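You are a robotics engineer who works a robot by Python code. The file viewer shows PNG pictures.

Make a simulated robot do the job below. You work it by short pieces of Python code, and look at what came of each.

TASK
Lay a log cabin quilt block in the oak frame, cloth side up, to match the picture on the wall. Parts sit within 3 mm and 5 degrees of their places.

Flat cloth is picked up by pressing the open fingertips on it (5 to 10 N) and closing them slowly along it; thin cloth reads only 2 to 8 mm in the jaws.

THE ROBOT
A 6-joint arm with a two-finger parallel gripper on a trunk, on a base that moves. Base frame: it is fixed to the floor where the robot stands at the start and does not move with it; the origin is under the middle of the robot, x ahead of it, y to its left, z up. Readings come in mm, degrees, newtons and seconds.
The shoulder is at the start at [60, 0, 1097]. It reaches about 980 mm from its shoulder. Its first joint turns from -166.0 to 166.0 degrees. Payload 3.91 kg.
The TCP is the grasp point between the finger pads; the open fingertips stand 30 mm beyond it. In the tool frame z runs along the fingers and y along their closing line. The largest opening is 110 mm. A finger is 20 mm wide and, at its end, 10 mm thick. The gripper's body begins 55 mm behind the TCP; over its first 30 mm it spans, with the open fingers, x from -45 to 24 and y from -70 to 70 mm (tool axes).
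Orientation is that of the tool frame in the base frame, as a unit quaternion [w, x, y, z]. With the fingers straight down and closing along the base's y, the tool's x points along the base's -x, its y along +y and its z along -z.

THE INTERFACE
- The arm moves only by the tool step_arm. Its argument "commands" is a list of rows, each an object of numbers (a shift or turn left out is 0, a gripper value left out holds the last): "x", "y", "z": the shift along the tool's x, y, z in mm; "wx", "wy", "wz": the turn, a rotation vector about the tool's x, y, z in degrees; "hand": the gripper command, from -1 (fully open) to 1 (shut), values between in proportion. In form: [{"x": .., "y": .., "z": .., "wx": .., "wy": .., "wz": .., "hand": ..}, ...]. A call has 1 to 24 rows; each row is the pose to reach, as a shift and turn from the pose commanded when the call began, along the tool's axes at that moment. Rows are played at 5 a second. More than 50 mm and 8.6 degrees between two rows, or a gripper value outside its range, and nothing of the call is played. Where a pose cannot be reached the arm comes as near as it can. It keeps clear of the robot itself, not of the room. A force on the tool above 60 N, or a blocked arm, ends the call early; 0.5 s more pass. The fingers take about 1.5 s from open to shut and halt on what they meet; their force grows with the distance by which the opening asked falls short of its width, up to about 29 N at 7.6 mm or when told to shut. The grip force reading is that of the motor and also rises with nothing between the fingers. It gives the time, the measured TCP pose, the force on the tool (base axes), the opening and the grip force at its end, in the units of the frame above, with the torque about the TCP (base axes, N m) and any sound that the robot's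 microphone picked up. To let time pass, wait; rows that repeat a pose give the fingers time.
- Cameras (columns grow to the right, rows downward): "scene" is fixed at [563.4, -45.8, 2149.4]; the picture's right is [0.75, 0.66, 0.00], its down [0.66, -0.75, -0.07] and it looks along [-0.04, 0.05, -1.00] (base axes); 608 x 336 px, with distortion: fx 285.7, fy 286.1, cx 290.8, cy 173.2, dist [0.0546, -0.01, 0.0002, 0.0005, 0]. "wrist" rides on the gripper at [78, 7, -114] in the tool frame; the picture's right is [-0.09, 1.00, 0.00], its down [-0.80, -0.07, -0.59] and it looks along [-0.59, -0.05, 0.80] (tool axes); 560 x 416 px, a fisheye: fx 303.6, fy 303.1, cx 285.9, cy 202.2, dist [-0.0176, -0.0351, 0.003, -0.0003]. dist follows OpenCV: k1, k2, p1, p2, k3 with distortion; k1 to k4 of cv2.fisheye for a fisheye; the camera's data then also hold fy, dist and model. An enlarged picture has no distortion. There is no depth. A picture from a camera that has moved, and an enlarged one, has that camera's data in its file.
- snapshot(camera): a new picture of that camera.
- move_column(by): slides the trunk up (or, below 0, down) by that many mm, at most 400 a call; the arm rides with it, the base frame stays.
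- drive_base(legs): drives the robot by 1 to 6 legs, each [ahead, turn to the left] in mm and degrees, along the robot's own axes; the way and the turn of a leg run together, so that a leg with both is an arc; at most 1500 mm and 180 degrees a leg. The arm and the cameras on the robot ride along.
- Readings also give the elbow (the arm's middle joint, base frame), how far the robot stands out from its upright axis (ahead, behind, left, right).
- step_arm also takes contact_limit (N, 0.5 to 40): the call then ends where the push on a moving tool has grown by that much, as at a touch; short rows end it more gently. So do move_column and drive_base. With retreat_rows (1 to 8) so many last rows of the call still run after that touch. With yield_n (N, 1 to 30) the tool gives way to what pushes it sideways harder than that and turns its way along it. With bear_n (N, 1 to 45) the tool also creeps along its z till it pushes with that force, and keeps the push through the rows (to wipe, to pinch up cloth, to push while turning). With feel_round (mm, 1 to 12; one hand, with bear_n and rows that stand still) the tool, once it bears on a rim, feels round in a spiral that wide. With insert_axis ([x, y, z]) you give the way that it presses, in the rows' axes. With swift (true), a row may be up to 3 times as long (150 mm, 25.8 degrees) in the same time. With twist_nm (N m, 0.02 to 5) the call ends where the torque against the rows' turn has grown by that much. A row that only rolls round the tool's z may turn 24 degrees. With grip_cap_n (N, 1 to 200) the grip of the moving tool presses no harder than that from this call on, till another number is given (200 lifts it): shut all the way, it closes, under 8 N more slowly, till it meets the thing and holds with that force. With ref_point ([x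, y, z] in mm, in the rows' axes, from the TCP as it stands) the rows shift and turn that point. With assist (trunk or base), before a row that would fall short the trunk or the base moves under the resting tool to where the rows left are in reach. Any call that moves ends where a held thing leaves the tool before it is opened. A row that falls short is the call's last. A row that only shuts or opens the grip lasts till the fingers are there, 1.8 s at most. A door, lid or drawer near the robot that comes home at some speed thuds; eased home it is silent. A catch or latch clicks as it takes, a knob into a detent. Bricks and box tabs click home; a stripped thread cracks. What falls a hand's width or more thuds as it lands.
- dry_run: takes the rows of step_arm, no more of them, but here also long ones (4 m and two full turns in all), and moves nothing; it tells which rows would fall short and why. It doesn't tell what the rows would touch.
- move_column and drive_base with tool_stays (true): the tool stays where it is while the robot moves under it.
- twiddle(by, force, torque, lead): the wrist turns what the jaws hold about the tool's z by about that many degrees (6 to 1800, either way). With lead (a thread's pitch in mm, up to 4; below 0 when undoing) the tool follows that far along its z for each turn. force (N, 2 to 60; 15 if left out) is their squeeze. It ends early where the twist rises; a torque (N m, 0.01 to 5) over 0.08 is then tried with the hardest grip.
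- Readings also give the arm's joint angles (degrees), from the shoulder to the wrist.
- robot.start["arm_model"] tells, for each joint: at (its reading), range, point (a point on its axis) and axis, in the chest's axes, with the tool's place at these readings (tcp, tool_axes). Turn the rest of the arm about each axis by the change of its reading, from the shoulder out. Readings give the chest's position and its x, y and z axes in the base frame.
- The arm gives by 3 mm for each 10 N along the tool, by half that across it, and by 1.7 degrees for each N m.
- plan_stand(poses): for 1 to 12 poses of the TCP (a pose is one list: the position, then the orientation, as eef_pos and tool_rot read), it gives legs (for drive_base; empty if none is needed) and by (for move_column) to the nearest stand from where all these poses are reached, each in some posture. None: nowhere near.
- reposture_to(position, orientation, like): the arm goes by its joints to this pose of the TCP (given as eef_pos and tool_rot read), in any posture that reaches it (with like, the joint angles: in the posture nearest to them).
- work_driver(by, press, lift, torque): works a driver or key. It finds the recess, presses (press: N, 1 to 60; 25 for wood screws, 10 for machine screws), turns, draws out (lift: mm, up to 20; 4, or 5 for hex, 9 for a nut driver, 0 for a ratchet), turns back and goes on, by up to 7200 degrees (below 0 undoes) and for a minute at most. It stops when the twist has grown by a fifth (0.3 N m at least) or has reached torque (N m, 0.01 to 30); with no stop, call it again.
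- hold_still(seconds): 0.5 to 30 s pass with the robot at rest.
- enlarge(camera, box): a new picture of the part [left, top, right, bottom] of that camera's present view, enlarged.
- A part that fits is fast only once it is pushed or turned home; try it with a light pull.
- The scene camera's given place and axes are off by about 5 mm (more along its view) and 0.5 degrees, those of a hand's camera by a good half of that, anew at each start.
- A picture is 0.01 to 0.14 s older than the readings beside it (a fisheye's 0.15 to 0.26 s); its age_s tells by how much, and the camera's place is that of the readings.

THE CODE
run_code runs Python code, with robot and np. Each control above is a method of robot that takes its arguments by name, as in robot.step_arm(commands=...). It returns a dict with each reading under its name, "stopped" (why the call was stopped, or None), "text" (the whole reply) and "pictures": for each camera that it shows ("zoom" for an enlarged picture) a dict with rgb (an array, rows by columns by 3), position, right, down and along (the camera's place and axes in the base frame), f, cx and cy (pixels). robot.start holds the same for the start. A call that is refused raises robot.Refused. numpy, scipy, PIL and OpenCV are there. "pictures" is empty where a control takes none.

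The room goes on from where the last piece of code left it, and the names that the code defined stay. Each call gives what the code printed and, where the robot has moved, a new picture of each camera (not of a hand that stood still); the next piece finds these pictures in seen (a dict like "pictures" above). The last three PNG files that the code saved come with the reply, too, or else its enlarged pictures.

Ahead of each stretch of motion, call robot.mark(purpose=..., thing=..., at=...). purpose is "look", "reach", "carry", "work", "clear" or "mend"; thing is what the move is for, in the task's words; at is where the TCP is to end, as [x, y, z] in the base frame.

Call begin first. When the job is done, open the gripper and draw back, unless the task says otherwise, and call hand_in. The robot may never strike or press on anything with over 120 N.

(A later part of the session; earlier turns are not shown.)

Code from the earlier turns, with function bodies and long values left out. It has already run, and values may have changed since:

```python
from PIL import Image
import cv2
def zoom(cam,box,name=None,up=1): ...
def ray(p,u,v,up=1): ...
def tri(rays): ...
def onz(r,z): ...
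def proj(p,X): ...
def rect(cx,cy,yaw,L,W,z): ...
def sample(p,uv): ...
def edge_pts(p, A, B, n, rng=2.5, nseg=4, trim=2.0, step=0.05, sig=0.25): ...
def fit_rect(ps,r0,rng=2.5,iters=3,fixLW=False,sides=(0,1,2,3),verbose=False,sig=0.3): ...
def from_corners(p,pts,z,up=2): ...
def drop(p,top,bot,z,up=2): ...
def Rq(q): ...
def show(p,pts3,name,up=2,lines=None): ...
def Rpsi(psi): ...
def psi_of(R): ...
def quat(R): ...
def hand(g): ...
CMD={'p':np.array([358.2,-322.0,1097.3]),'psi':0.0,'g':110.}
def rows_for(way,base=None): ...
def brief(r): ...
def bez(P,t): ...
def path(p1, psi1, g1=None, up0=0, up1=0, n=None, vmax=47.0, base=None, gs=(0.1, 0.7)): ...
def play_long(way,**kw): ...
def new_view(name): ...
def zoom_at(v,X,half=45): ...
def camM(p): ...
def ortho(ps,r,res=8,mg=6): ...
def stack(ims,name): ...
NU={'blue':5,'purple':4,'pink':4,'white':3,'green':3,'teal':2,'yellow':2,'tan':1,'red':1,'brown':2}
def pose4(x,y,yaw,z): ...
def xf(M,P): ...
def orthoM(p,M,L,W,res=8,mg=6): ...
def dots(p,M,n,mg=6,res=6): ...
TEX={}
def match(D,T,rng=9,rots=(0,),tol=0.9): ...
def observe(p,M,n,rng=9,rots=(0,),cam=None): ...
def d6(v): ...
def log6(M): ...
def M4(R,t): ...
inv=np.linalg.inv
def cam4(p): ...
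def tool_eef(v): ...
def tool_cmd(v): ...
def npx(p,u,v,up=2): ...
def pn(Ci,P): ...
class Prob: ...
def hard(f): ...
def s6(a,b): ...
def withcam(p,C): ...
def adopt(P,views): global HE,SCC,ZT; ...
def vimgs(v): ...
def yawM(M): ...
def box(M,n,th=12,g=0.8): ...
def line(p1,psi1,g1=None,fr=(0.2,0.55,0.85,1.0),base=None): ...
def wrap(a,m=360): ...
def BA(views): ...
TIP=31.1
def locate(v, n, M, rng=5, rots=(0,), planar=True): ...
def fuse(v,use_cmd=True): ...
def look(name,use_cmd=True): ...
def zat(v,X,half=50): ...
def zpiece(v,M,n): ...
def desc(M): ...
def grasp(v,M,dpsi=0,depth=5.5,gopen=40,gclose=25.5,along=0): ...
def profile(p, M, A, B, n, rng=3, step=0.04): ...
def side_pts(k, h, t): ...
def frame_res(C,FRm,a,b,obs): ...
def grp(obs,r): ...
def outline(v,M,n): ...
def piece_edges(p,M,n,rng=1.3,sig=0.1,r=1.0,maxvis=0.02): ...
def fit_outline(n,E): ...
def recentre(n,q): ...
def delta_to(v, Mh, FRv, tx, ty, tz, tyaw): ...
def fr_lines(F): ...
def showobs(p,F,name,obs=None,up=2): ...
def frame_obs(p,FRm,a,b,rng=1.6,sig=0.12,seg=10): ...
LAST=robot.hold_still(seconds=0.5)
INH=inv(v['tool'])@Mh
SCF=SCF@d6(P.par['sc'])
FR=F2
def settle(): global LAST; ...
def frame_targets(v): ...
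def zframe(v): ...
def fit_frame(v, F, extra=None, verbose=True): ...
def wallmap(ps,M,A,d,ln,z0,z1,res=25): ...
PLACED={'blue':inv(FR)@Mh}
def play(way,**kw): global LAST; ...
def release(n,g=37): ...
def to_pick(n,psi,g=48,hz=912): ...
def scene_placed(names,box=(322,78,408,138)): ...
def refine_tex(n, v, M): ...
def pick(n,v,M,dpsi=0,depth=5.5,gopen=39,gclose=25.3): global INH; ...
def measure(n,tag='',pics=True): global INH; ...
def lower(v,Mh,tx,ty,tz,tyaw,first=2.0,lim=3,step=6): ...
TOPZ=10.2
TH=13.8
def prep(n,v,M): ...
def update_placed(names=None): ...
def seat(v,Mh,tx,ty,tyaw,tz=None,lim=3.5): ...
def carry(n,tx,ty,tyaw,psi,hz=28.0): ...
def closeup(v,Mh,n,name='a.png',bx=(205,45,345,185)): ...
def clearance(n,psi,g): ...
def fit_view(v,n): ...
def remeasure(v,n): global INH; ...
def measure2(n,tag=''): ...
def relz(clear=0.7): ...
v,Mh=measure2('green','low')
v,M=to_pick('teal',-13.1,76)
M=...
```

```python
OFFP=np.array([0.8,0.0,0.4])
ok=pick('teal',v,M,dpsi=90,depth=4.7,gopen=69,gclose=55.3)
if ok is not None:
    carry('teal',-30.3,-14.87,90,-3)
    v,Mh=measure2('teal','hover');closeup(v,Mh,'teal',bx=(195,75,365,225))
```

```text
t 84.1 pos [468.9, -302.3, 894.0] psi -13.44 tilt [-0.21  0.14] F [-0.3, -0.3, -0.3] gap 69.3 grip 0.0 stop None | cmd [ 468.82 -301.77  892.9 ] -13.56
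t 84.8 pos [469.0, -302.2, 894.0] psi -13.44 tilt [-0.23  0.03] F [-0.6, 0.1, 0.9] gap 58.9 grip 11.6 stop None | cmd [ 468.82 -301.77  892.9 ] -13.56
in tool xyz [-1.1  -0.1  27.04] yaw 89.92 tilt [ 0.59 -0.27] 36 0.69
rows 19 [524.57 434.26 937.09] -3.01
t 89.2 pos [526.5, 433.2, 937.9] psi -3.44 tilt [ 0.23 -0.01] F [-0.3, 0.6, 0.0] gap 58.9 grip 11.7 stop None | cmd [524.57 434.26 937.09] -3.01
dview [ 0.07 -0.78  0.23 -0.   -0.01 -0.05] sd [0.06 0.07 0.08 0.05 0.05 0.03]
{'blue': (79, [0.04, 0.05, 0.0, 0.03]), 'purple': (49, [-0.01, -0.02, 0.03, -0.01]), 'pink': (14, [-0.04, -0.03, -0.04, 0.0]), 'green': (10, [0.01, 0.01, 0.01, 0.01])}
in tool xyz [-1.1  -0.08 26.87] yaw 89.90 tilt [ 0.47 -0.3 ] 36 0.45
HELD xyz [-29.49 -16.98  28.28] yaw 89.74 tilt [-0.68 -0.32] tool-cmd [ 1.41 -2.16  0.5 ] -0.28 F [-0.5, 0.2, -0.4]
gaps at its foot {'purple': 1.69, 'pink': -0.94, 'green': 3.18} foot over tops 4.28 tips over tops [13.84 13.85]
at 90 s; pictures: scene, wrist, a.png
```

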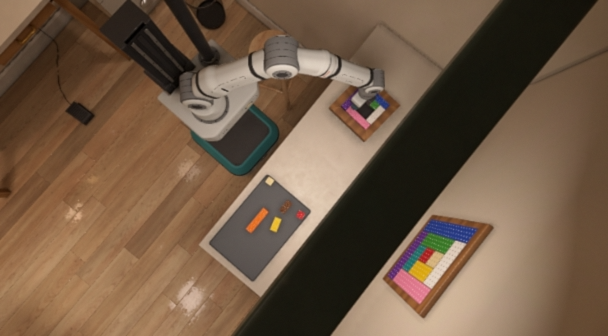

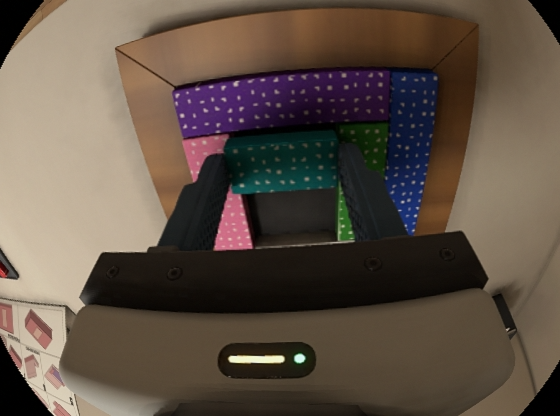

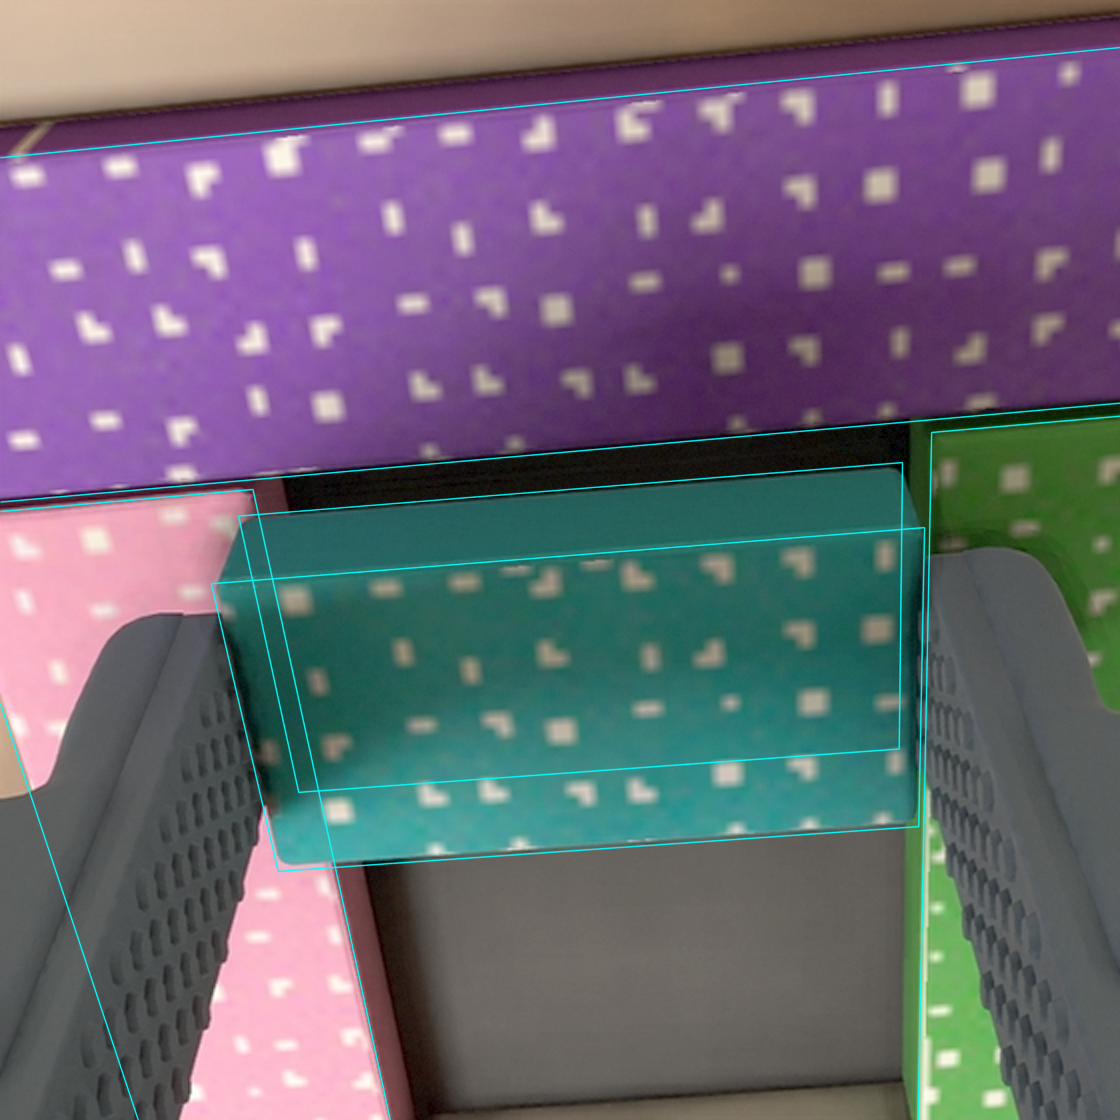

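```python
def lower(v,Mh,tx,ty,tz,tyaw,first=1.0,lim=3,step=6):
    p1,a1=delta_to(v,Mh,FR,tx,ty,tz,tyaw);p0=CMD['p'].copy();print('delta',p1-p0,round(a1-CMD['psi'],2))
    dz=p0[2]-p1[2];f=3.0;k=max(1,int(np.ceil((dz-f)/step)))
    zs=[p0[2]-first,p0[2]-f]+list(p0[2]-f-(dz-f)*np.arange(1,k+1)/k)
    return play([(np.r_[p1[:2],z],a1,None) for z in zs],contact_limit=lim)
r=lower(v,Mh,-30.6,-14.87,relz(1.2),90)
v,Mh=measure2('teal','low');closeup(v,Mh,'teal',bx=(195,75,365,225))
```

```text
delta [ -1.     2.15 -12.65] 0.26
t 91.1 pos [524.3, 436.6, 933.1] psi -2.75 tilt [ 0.23 -0.01] F [1.0, 0.4, -0.3] gap 58.9 grip 11.4 stop stopped in row 4: the force on the tool changed by as much as was asked; the commanded pose now lies on the row's line, as far along as the tool got | cmd [523.58 436.42 933.1 ] -2.75
dview [-0.98 -0.59  0.3  -0.05  0.03  0.02] sd [0.05 0.07 0.07 0.05 0.04 0.03]
{'blue': (70, [0.05, 0.01, -0.0, 0.02]), 'purple': (49, [0.01, -0.05, 0.03, 0.01]), 'pink': (7, [-0.05, 0.02, -0.03, 0.05]), 'green': (11, [-0.02, 0.02, 0.01, -0.06])}
in tool xyz [-1.13 -0.1  26.96] yaw 89.93 tilt [ 0.5  -0.17] 43 0.6
HELD xyz [-30.99 -14.2   23.37] yaw 90.19 tilt [-0.64 -0.18] tool-cmd [ 1.05 -1.46 -0.31] -0.05 F [0.3, -0.8, -1.6]
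gaps at its foot {'purple': 0.2, 'pink': 1.81, 'green': 0.44} foot over tops -0.63 tips over tops [9.03 9.04]
at 92 s; pictures: scene, wrist, a.png
```

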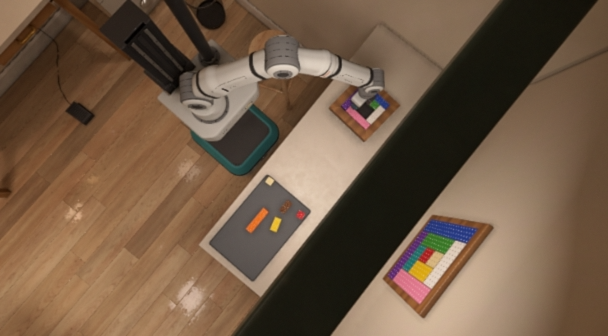

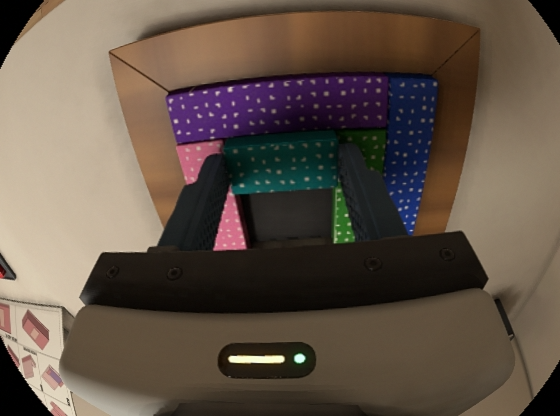

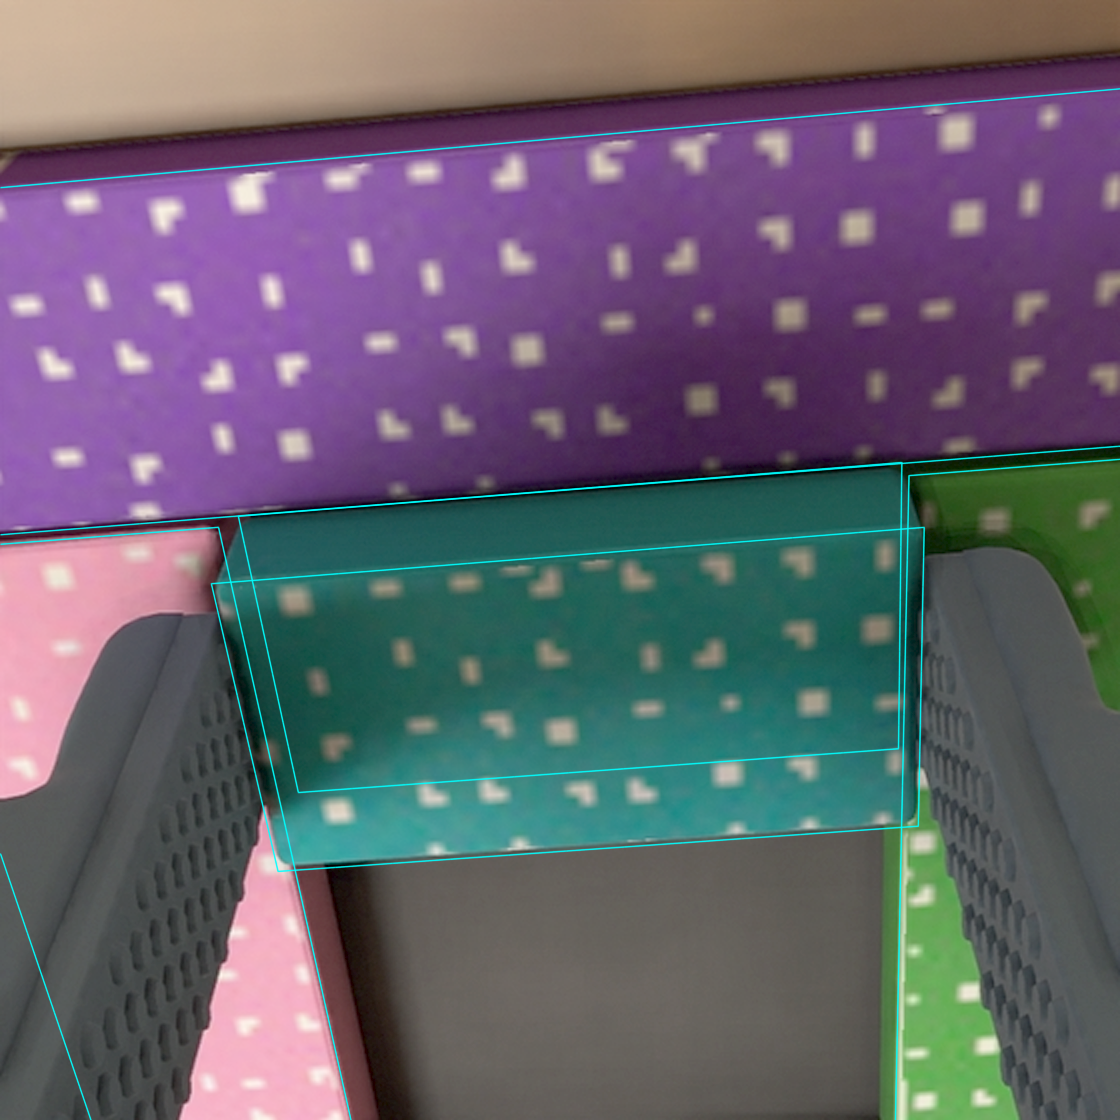

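```python
r=lower(v,Mh,-30.55,-14.75,relz(1.2),90.1,first=0.5,lim=4)
v,Mh=measure2('teal','low2')
```

```text
delta [ 0.41 -0.57 -7.84] -0.09
t 92.6 pos [524.5, 434.9, 924.3] psi -2.75 tilt [ 0.11 -0.  ] F [0.4, -0.2, -0.8] gap 58.9 grip 11.5 stop None | cmd [523.99 435.85 925.26] -2.84
dview [-0.34 -0.19  0.28  0.01 -0.05  0.  ] sd [0.06 0.07 0.07 0.05 0.05 0.03]
{'blue': (64, [0.05, 0.02, -0.02, -0.0]), 'purple': (59, [-0.03, -0.07, 0.01, -0.03]), 'pink': (7, [-0.02, 0.05, 0.01, 0.03])}
in tool xyz [-1.16 -0.1  27.02] yaw 89.92 tilt [ 0.54 -0.16] 36 0.58
HELD xyz [-30.92 -14.55  14.61] yaw 90.21 tilt [-0.77 -0.14] tool-cmd [ 0.61 -1.22 -1.19] 0.05 F [0.1, 0.6, 0.0]
gaps at its foot {'purple': 0.32, 'pink': 1.4} foot over tops -9.39 tips over tops [0.33 0.32]
at 93 s; pictures: scene, wrist, 550_zoom.png, 551_zoom.png, 552_zoom.png
```

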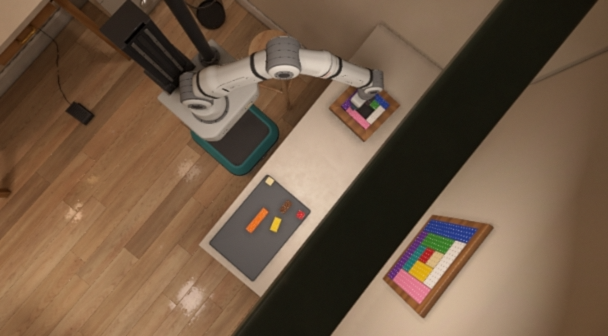

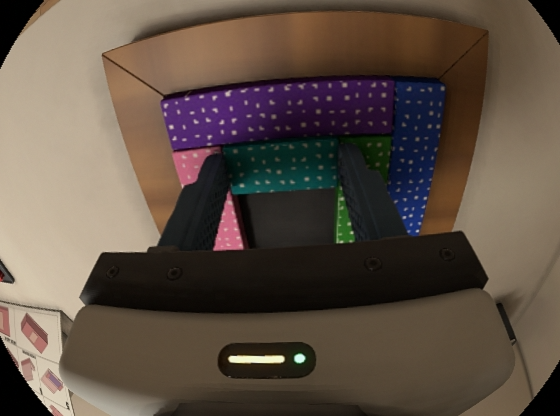

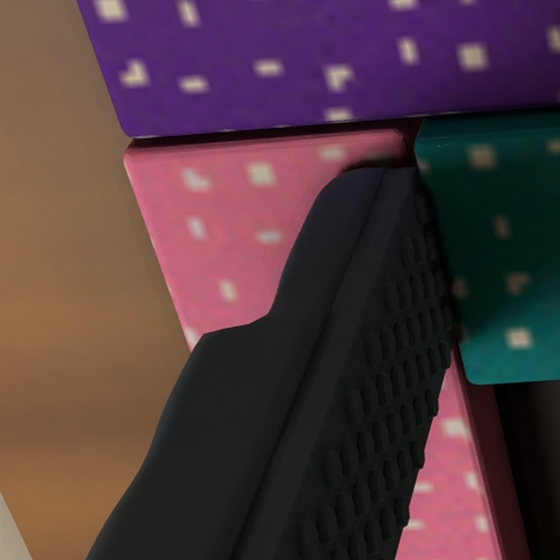

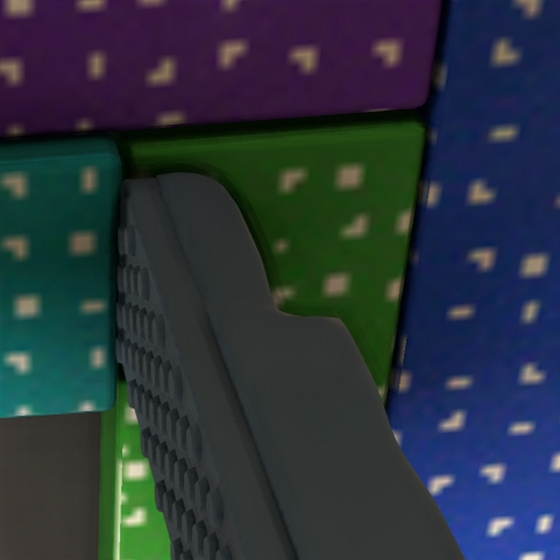

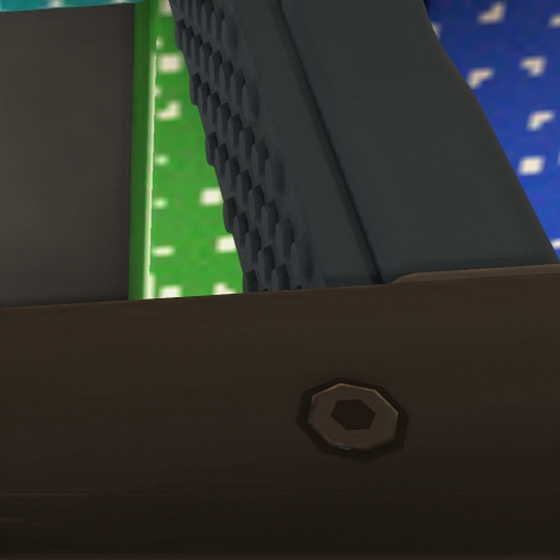

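```python
PLACED['teal']=inv(FR)@Mh
release('teal',65.5)
v,M=to_pick('yellow',-70.8,46)
ps=update_placed()
if M is not None: M=prep('yellow',v,M)
```

```text
t 93.6 pos [524.6, 434.9, 924.5] psi -2.75 tilt [ 0.23 -0.01] F [0.5, 0.4, -0.2] gap 66.0 grip 0.0 stop None | cmd [523.99 435.85 925.26] -2.84
rows 17
t 97.5 pos [607.4, -201.4, 910.6] psi -70.62 tilt [0. 0.] F [-0.8, 0.4, 0.0] gap 46.3 grip 0.0 stop None | cmd [ 605.64 -200.86  912.  ] -70.8
piece xyz [ 606.04 -202.13  866.73] yaw -70.84 tilt [0. 0.] 44 0.79 moved [ 0.39 -1.27  0.11] tool-cmd [ 1.43 -0.37 -0.87] 0.15
scene blue [-0.13 60.47 -0.06] 133 0.48
scene purple [-60.55 -14.68  90.  ] 106 0.4
scene pink [ 14.78 -60.43 179.95] 116 0.74
scene white [ 60.43   0.31 -90.  ] 88 0.61
scene green [ 0.05 30.74 -0.13] 74 0.46
scene teal [-30.83 -14.46  90.18] 52 0.44
tex (np.float64(0.030286155238617378), np.float64(0.10982165599812888))
outline [ 0.    0.03 -0.33] {1: (0.07, 4), 3: (0.02, 11)}
at 98 s; pictures: scene, wrist, b.png, a.png
```

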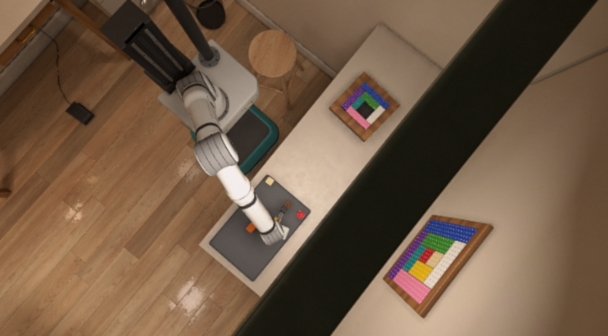

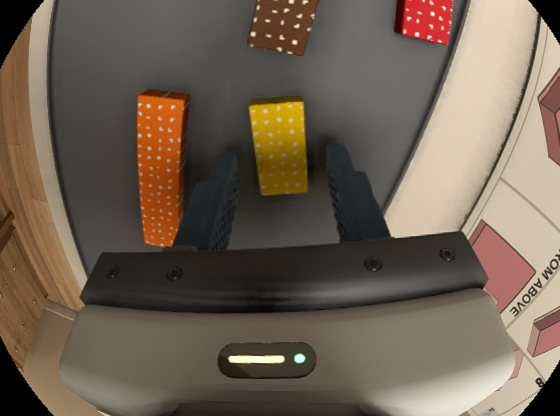

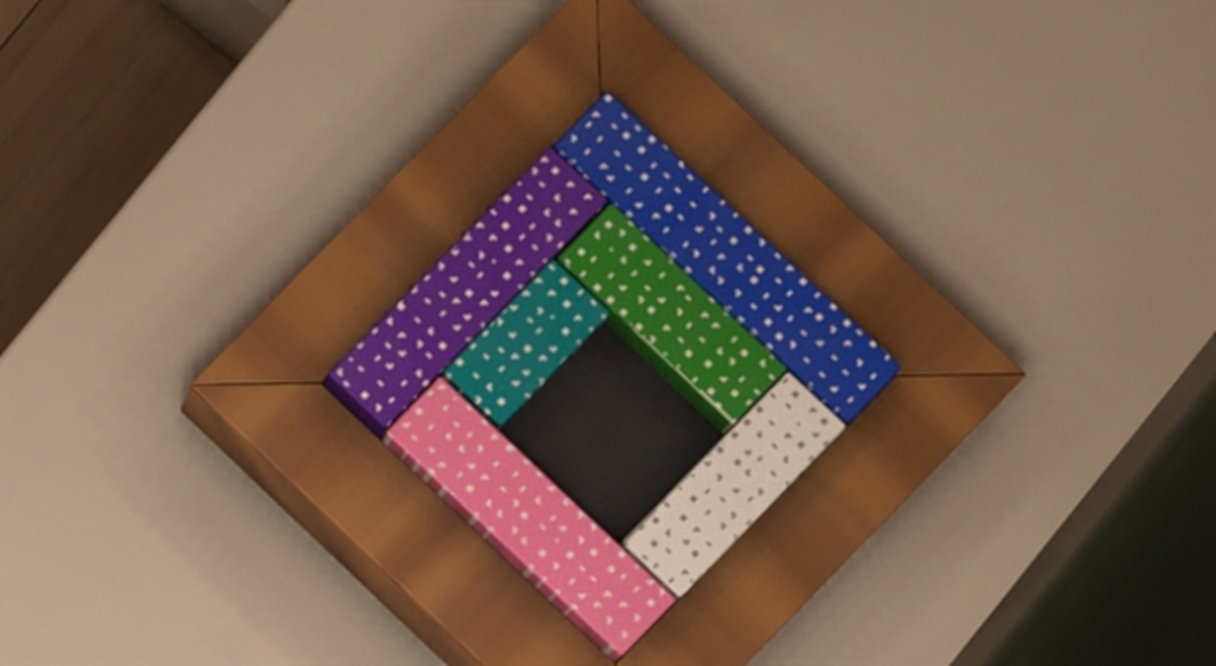

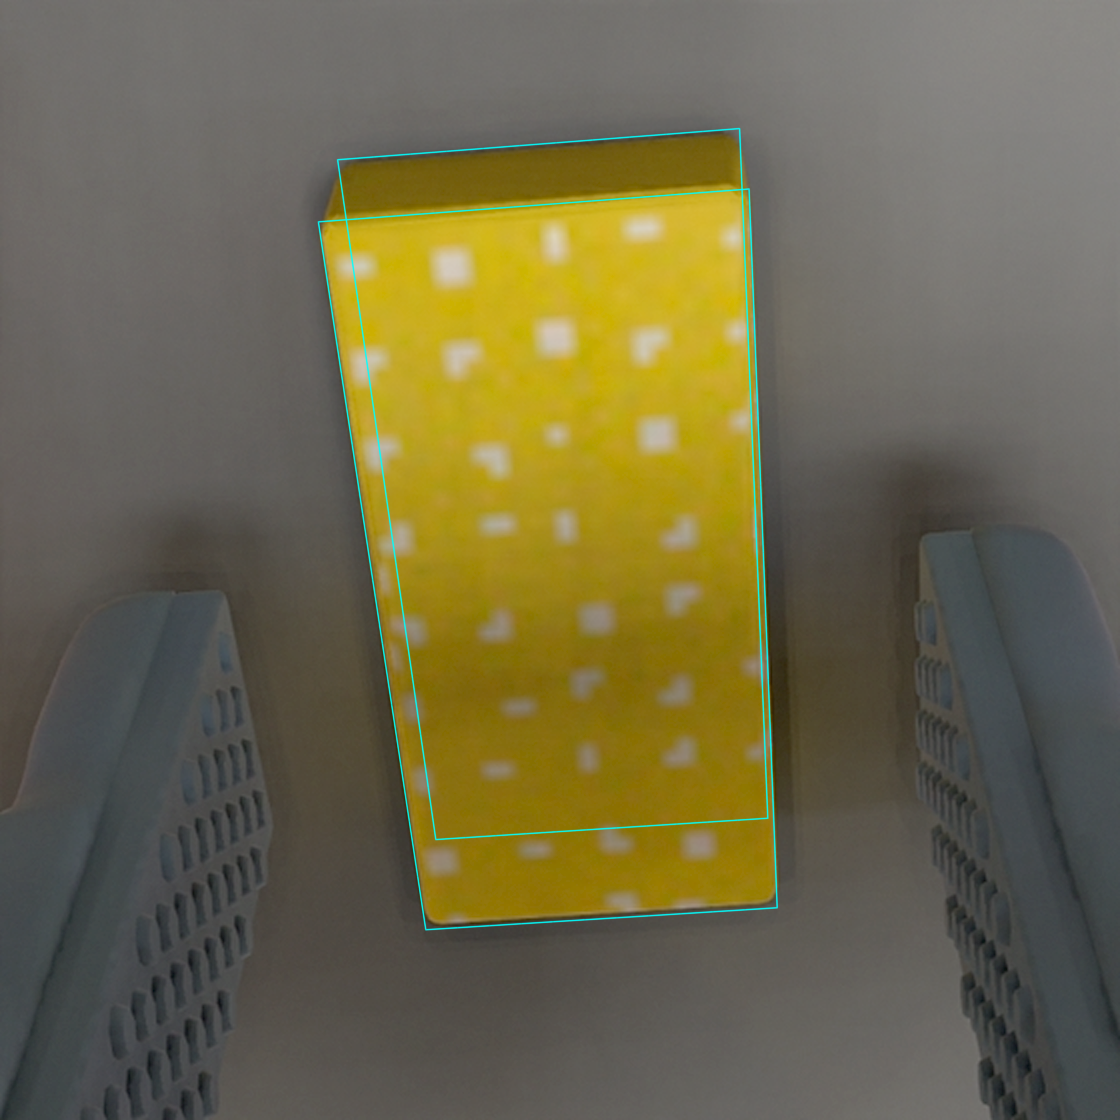

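```python
OFFP=np.array([1.0,-0.8,0.4])
ok=pick('yellow',v,M,depth=5.0)
if ok is not None:
    carry('yellow',14.8,-30.0,0,-3)
    v,Mh=measure2('yellow','hover');closeup(v,Mh,'yellow',bx=(200,70,360,230))
```

```text
t 99.1 pos [605.4, -201.5, 892.5] psi -71.20 tilt [-0.16 -0.03] F [0.5, 0.0, 0.1] gap 39.0 grip 0.1 stop None | cmd [ 604.63 -201.75  893.4 ] -71.33
t 100.3 pos [605.6, -201.3, 892.9] psi -71.20 tilt [-0.16 -0.03] F [-0.3, -0.2, 0.3] gap 29.0 grip 11.9 stop None | cmd [ 604.63 -201.75  893.4 ] -71.33
in tool xyz [ 0.49 -0.15 25.4 ] yaw -179.93 tilt [ 0.28 -0.3 ] 43 0.6
rows 16 [570.24 417.61 935.45] -2.85
t 103.9 pos [570.3, 416.8, 935.7] psi -2.98 tilt [-0.11  0.23] F [0.2, 1.2, -0.1] gap 29.0 grip 11.2 stop None | cmd [570.24 417.61 935.45] -2.85
dview [-0.7   0.07  0.96 -0.03 -0.02 -0.02] sd [0.04 0.05 0.06 0.04 0.03 0.02]
{'blue': (155, [0.05, 0.05, -0.06, -0.0]), 'purple': (57, [0.01, -0.02, 0.02, -0.01]), 'pink': (28, [-0.04, 0.02, 0.0, 0.01]), 'white': (52, [0.01, 0.01, -0.06, -0.02]), 'green': (90, [-0.01, -0.03, 0.06, 0.01]), 'teal': (50, [-0.03, -0.04, 0.05, 0.02])}
in tool xyz [ 0.7  -0.15 25.03] yaw -179.92 tilt [ 0.05 -0.13] 52 0.75
HELD xyz [ 14.3  -30.66  27.85] yaw -0.18 tilt [ 0.06 -0.31] tool-cmd [ 0.72 -1.52 -0.11] -0.17 F [0.0, 0.2, -0.4]
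gaps at its foot {'pink': 0.35, 'white': 1.7, 'teal': 0.61} foot over tops 3.85 tips over tops [11.52 11.65]
at 104 s; pictures: scene, wrist, a.png
```

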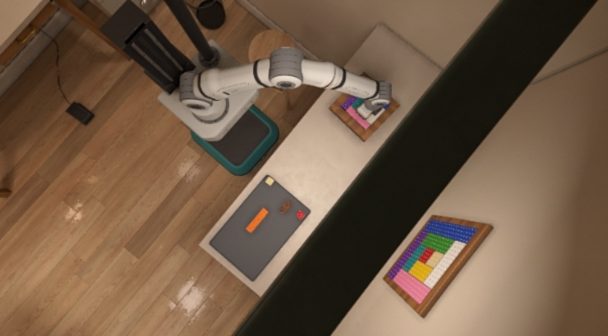

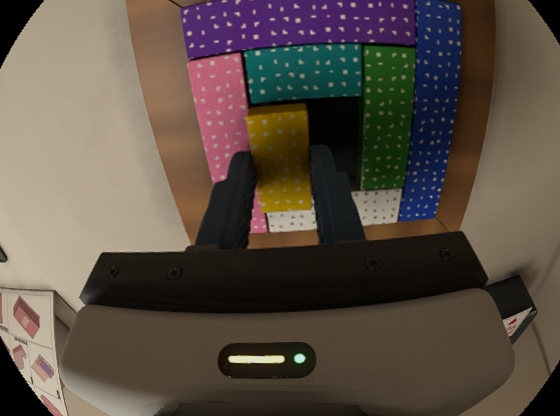

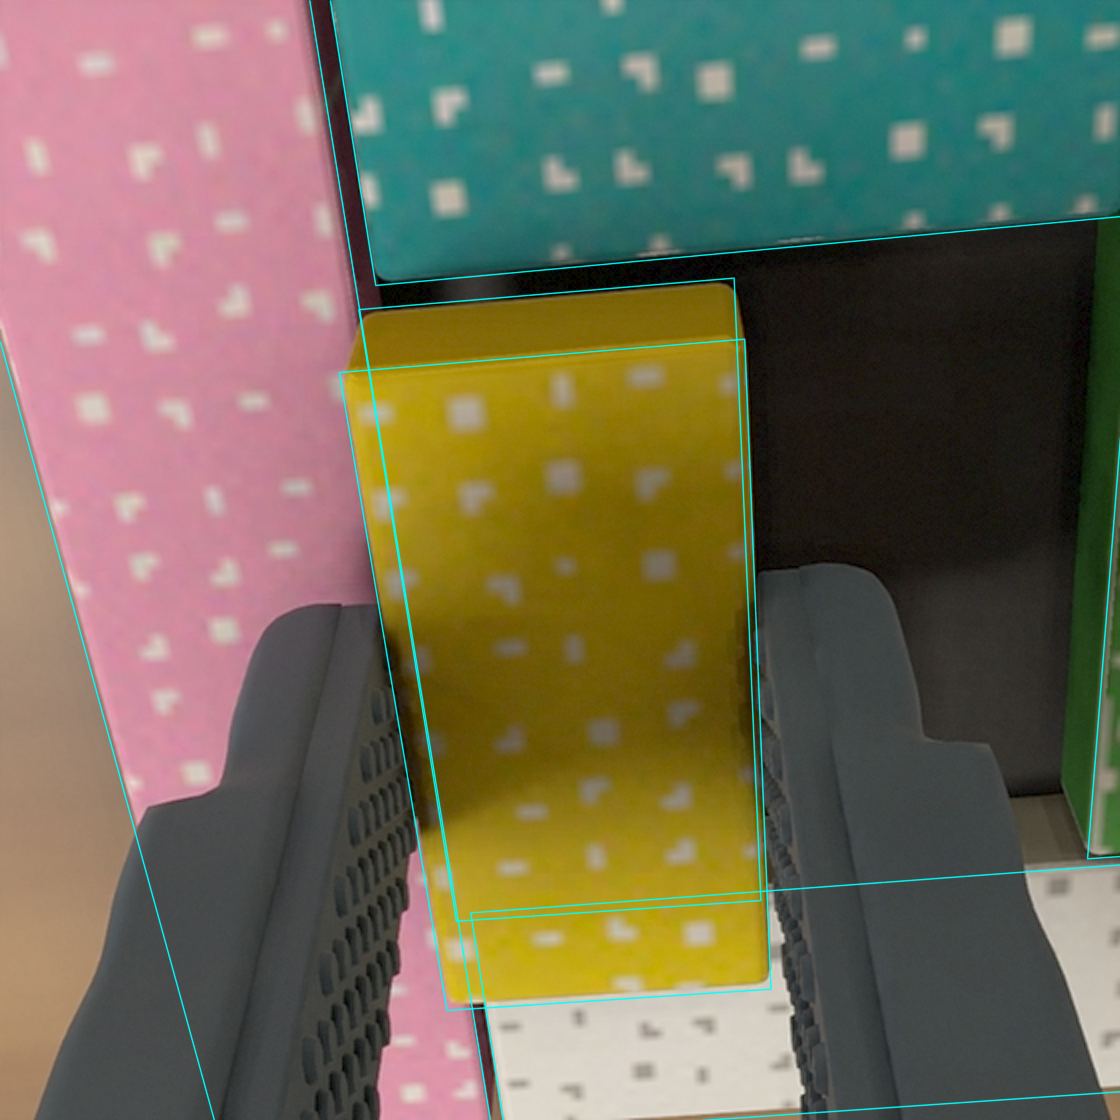

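```python
def insert(v,Mh,entry,final,tyaw,clear=1.3,lim=4):
    tz=relz(clear);p1,a1=delta_to(v,Mh,FR,*entry,tz,tyaw);p2,_=delta_to(v,Mh,FR,*final,tz,tyaw);p0=CMD['p'].copy();print('delta',p1-p0,p2-p0,round(a1-CMD['psi'],2))
    dz=p0[2]-p1[2]
    way=[(np.r_[p1[:2],p0[2]-1],a1,None),(np.r_[p1[:2],p0[2]-3],a1,None),(np.r_[p1[:2],p0[2]-min(7,dz-2)],a1,None),(p2,a1,None)]
    return play(way,contact_limit=lim)
r=insert(v,Mh,(14.8,-30.25),(14.8,-30.7),0)
v,Mh=measure2('yellow','low')
```

```text
delta [  0.52   0.38 -10.29] [  0.49  -0.07 -10.29] 0.18
t 105.7 pos [570.9, 418.3, 924.4] psi -2.52 tilt [-0.11  0.12] F [0.6, 1.4, -0.1] gap 29.0 grip 11.4 stop None | cmd [570.73 417.55 925.17] -2.67
dview [-1.01 -0.87  0.4  -0.1   0.03  0.01] sd [0.04 0.04 0.06 0.04 0.03 0.02]
{'blue': (141, [0.05, 0.05, -0.04, -0.0]), 'purple': (45, [-0.01, -0.03, 0.07, -0.02]), 'pink': (26, [-0.06, -0.02, -0.04, 0.01]), 'white': (60, [0.03, 0.03, -0.05, -0.01]), 'green': (81, [-0.0, -0.01, 0.05, 0.01]), 'teal': (42, [-0.01, -0.01, 0.02, 0.05])}
in tool xyz [ 0.58 -0.15 25.24] yaw -179.97 tilt [ 0.24 -0.42] 45 0.95
HELD xyz [ 15.18 -29.65  16.63] yaw 0.35 tilt [-0.11 -0.57] tool-cmd [ 1.05 -0.47 -0.84] 0.13 F [0.5, -0.7, -0.1]
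gaps at its foot {'pink': 1.33, 'white': 0.76, 'teal': 1.55} foot over tops -7.37 tips over tops [0.52 0.62]
at 106 s; pictures: scene, wrist, 605_zoom.png, 606_zoom.png, 607_zoom.png
```

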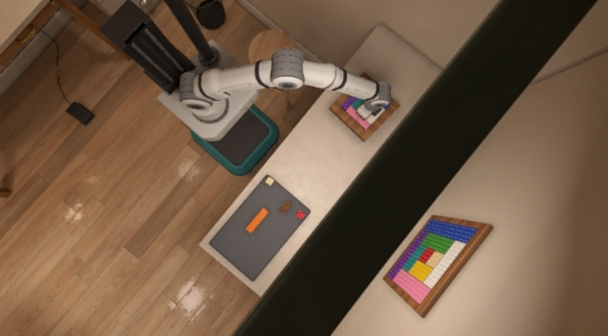

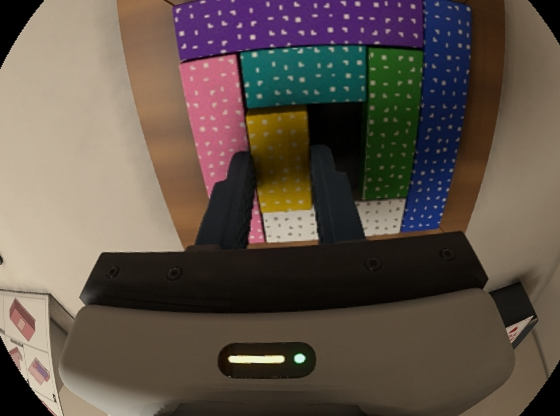

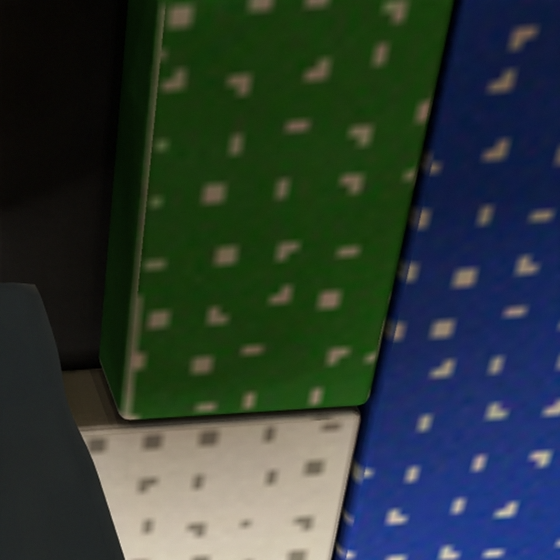

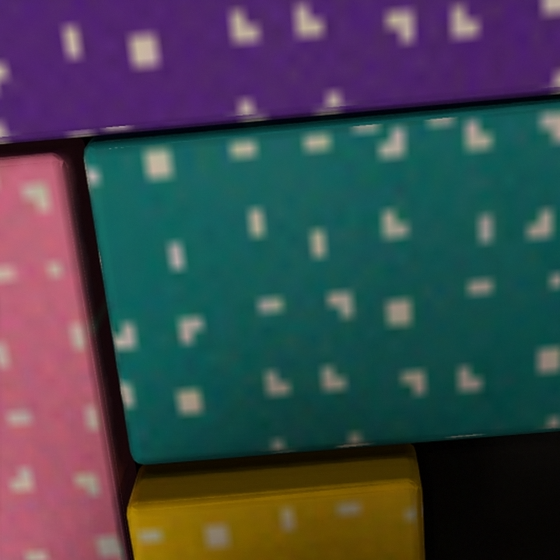

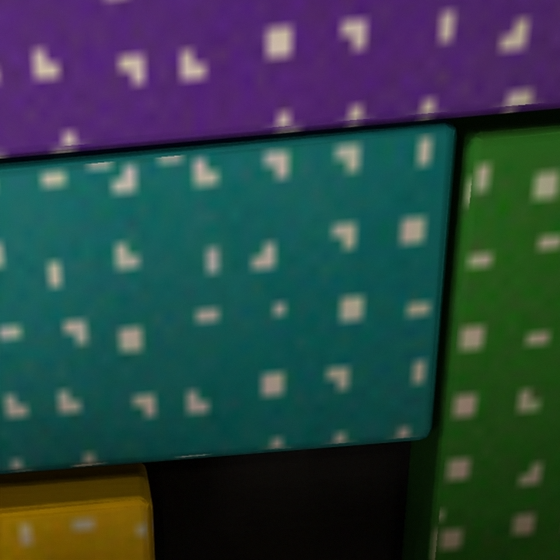

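```python
p1,a1=delta_to(v,Mh,FR,14.9,-30.95,(inv(FR)@Mh)[2,3]+0.1,0.1)
r=play([(p1,a1,None)],contact_limit=4)
v,Mh=measure2('yellow','low2')
```

```text
t 106.8 pos [570.5, 415.5, 924.6] psi -3.09 tilt [-0.1   0.46] F [-0.1, 2.0, -0.3] gap 29.0 grip 11.4 stop None | cmd [570.39 416.26 925.27] -2.93
dview [-0.37  0.08  0.29  0.04  0.06  0.02] sd [0.04 0.04 0.05 0.04 0.02 0.02]
{'blue': (148, [0.05, 0.08, -0.04, 0.02]), 'purple': (50, [0.0, -0.02, -0.01, 0.0]), 'pink': (36, [-0.04, -0.17, 0.11, -0.05]), 'white': (59, [0.0, 0.05, -0.05, -0.02]), 'green': (78, [-0.0, 0.01, 0.04, 0.02]), 'teal': (42, [-0.01, -0.01, -0.03, 0.06])}
in tool xyz [ 0.58 -0.14 25.24] yaw -179.97 tilt [ 0.23 -0.33] 45 0.9
HELD xyz [ 14.62 -31.09  16.61] yaw -0.05 tilt [-0.15 -0.62] tool-cmd [ 0.74 -0.67 -0.96] -0.01 F [-0.1, 2.0, 0.6]
gaps at its foot {'pink': 0.24, 'white': 1.35, 'teal': 0.96} foot over tops -7.39 tips over tops [0.45 0.66]
at 107 s; pictures: scene, wrist, 624_zoom.png, 625_zoom.png, 626_zoom.png
```

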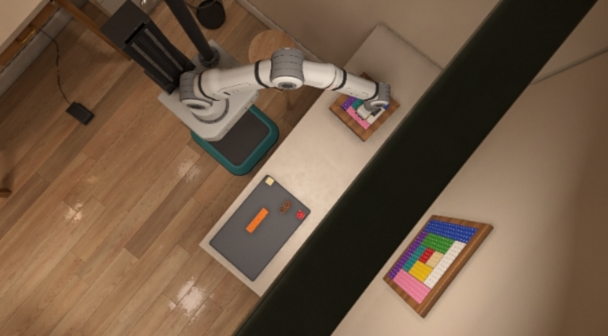

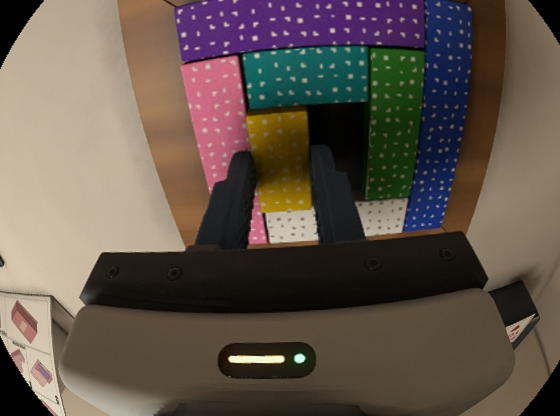

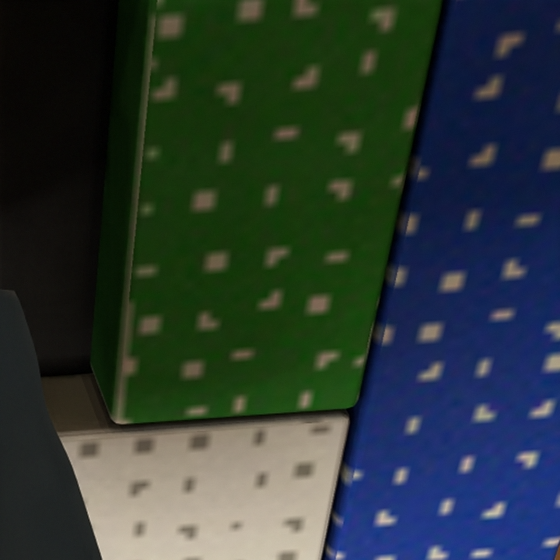

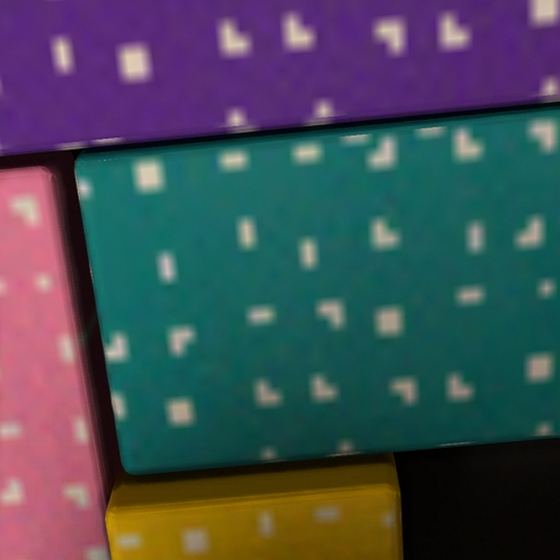

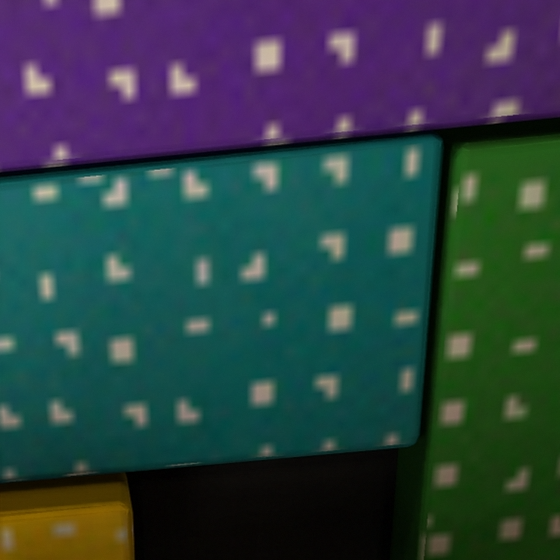

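```python
PLACED['yellow']=inv(FR)@Mh
release('yellow',35.5)
v,M=to_pick('tan',5.5,46)
ps=update_placed()
if M is not None: M=prep('tan',v,M)
```

```text
t 108.0 pos [570.2, 415.0, 924.6] psi -2.86 tilt [0.01 0.34] F [0.8, 0.5, 0.0] gap 35.7 grip 0.0 stop None | cmd [570.39 416.26 925.27] -2.93
rows 14
t 111.1 pos [460.9, -78.7, 910.2] psi 5.50 tilt [-0.01  0.11] F [-0.2, 0.5, -0.1] gap 46.3 grip 0.0 stop None | cmd [459.68 -77.08 912.  ] 5.5
piece xyz [460.   -76.97 867.69] yaw -84.49 tilt [0. 0.] 12 0.87 moved [0.32 0.11 1.07] tool-cmd [ 0.89 -1.38 -1.35] 0.01
scene blue [-0.13 60.47 -0.06] 133 0.49
scene purple [-60.55 -14.68  90.  ] 106 0.41
scene pink [ 14.65 -60.47 179.94] 116 0.73
scene white [ 60.43   0.3  -90.  ] 88 0.61
scene green [ 0.05 30.74 -0.13] 74 0.46
scene teal [-30.83 -14.46  90.18] 52 0.44
scene yellow [ 14.12 -29.    -0.02] 51 0.68
tex (np.float64(0.03309666109834355), np.float64(0.1185648598833886))
outline [ 0.14 -0.19 -0.15] {0: (-0.02, 2), 1: (0.01, 3), 2: (-0.01, 3)}
at 112 s; pictures: scene, wrist, b.png, a.png
```

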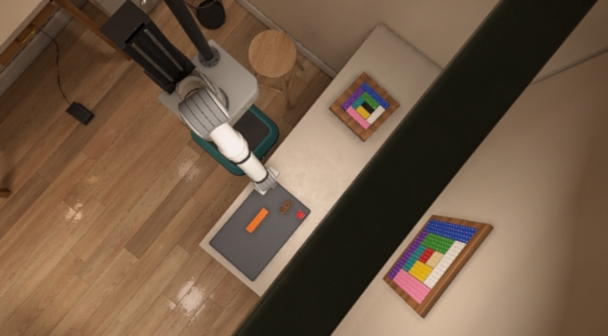

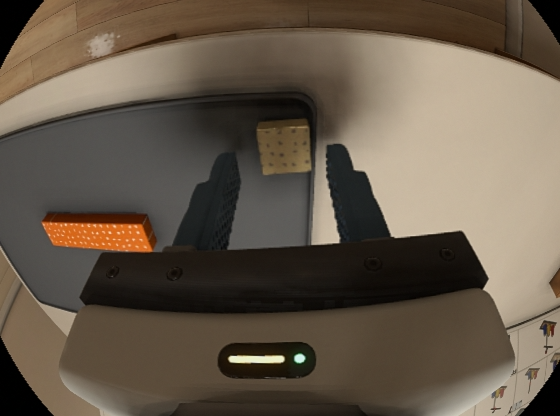

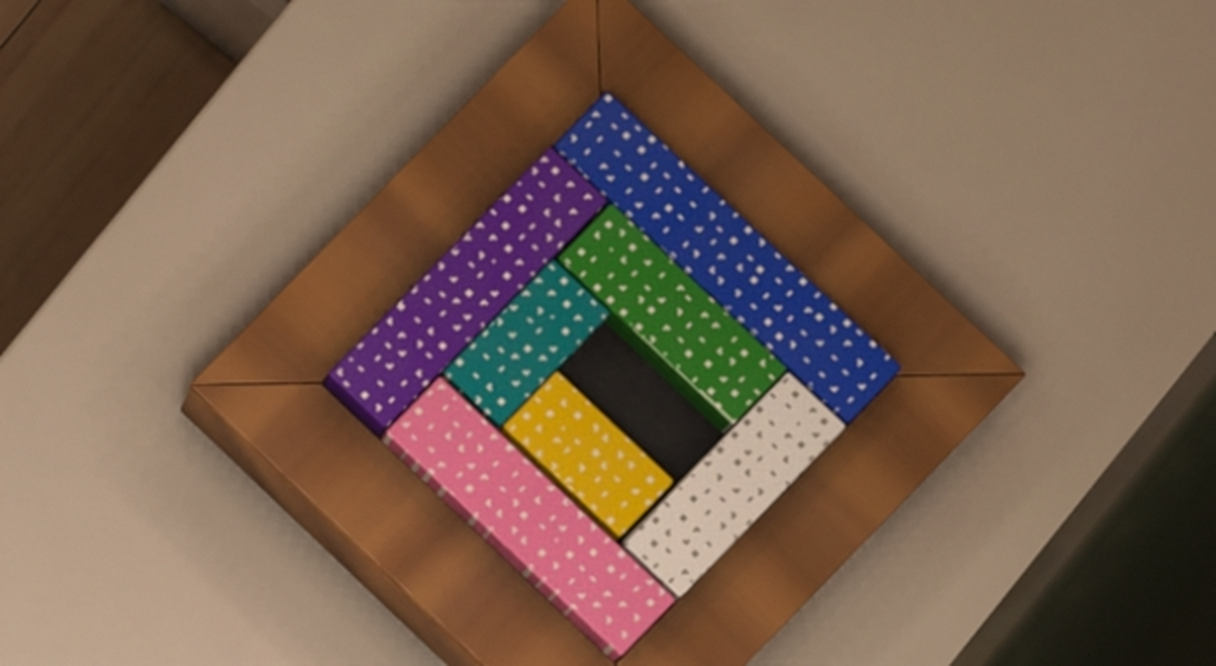

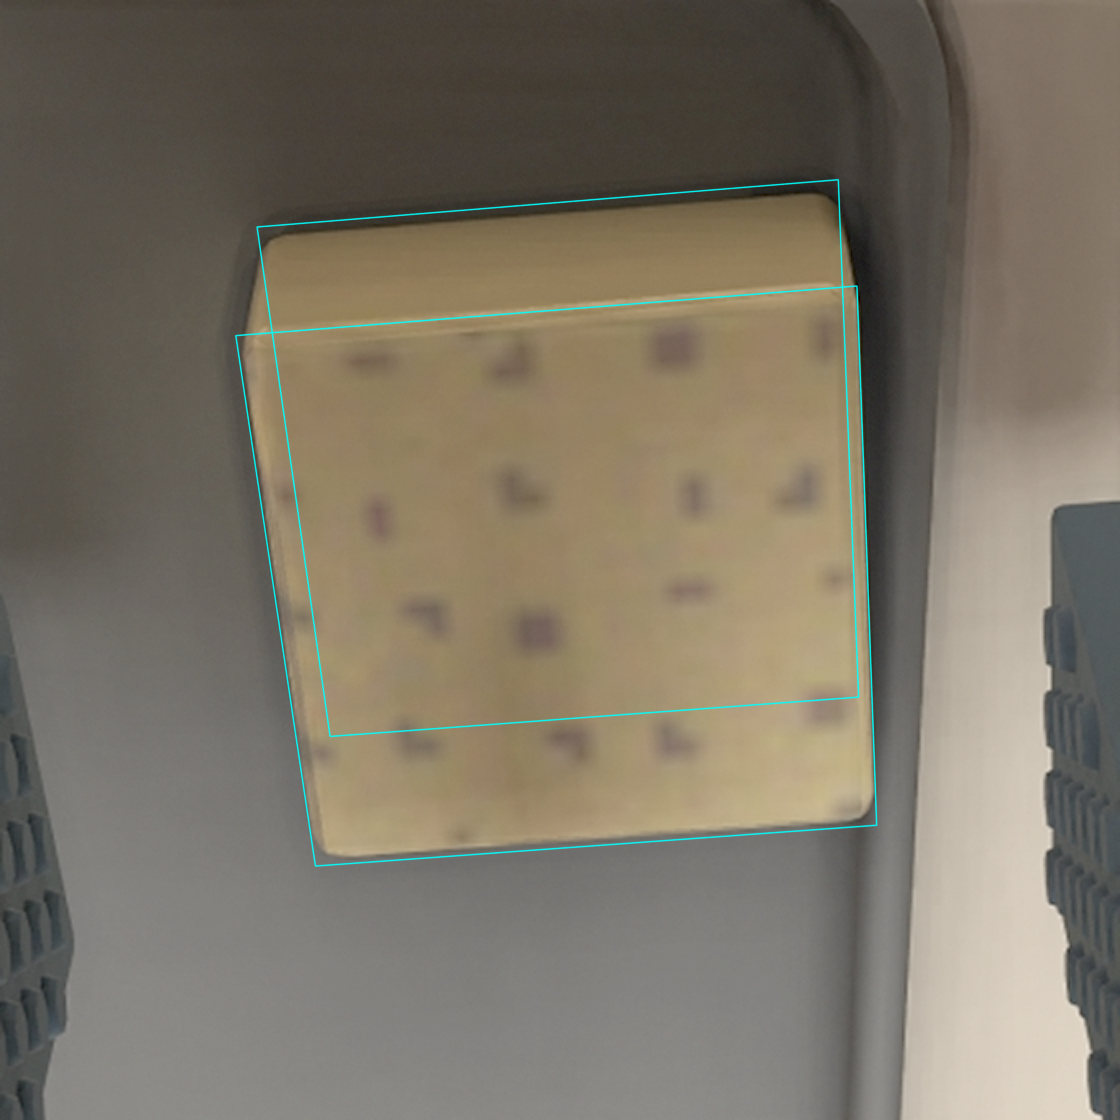

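```python
vT,MT=v,M
p=zoom('scene',[350,98,385,118]);pc=withcam(p,SCF)
Image.fromarray(p['rgb']).resize((1216,666),Image.LANCZOS).save('a.png')
show(pc,None,'b.png',2,[box(FR@H,m,TH,0.6)[0] for m,H in PLACED.items()])
im=ortho([withcam(q,SCF) for q in ps],[FR[0,3],FR[1,3],yawM(FR),110,110,FR[2,3]+TOPZ],9,2);Image.fromarray(im).save('c.png')
```

```text
15.66 times; it has an f, cx and cy of its own (333, 608, 3) 4475.4 -888.4 1178.8
at 112 s; pictures: a.png, b.png, c.png
```

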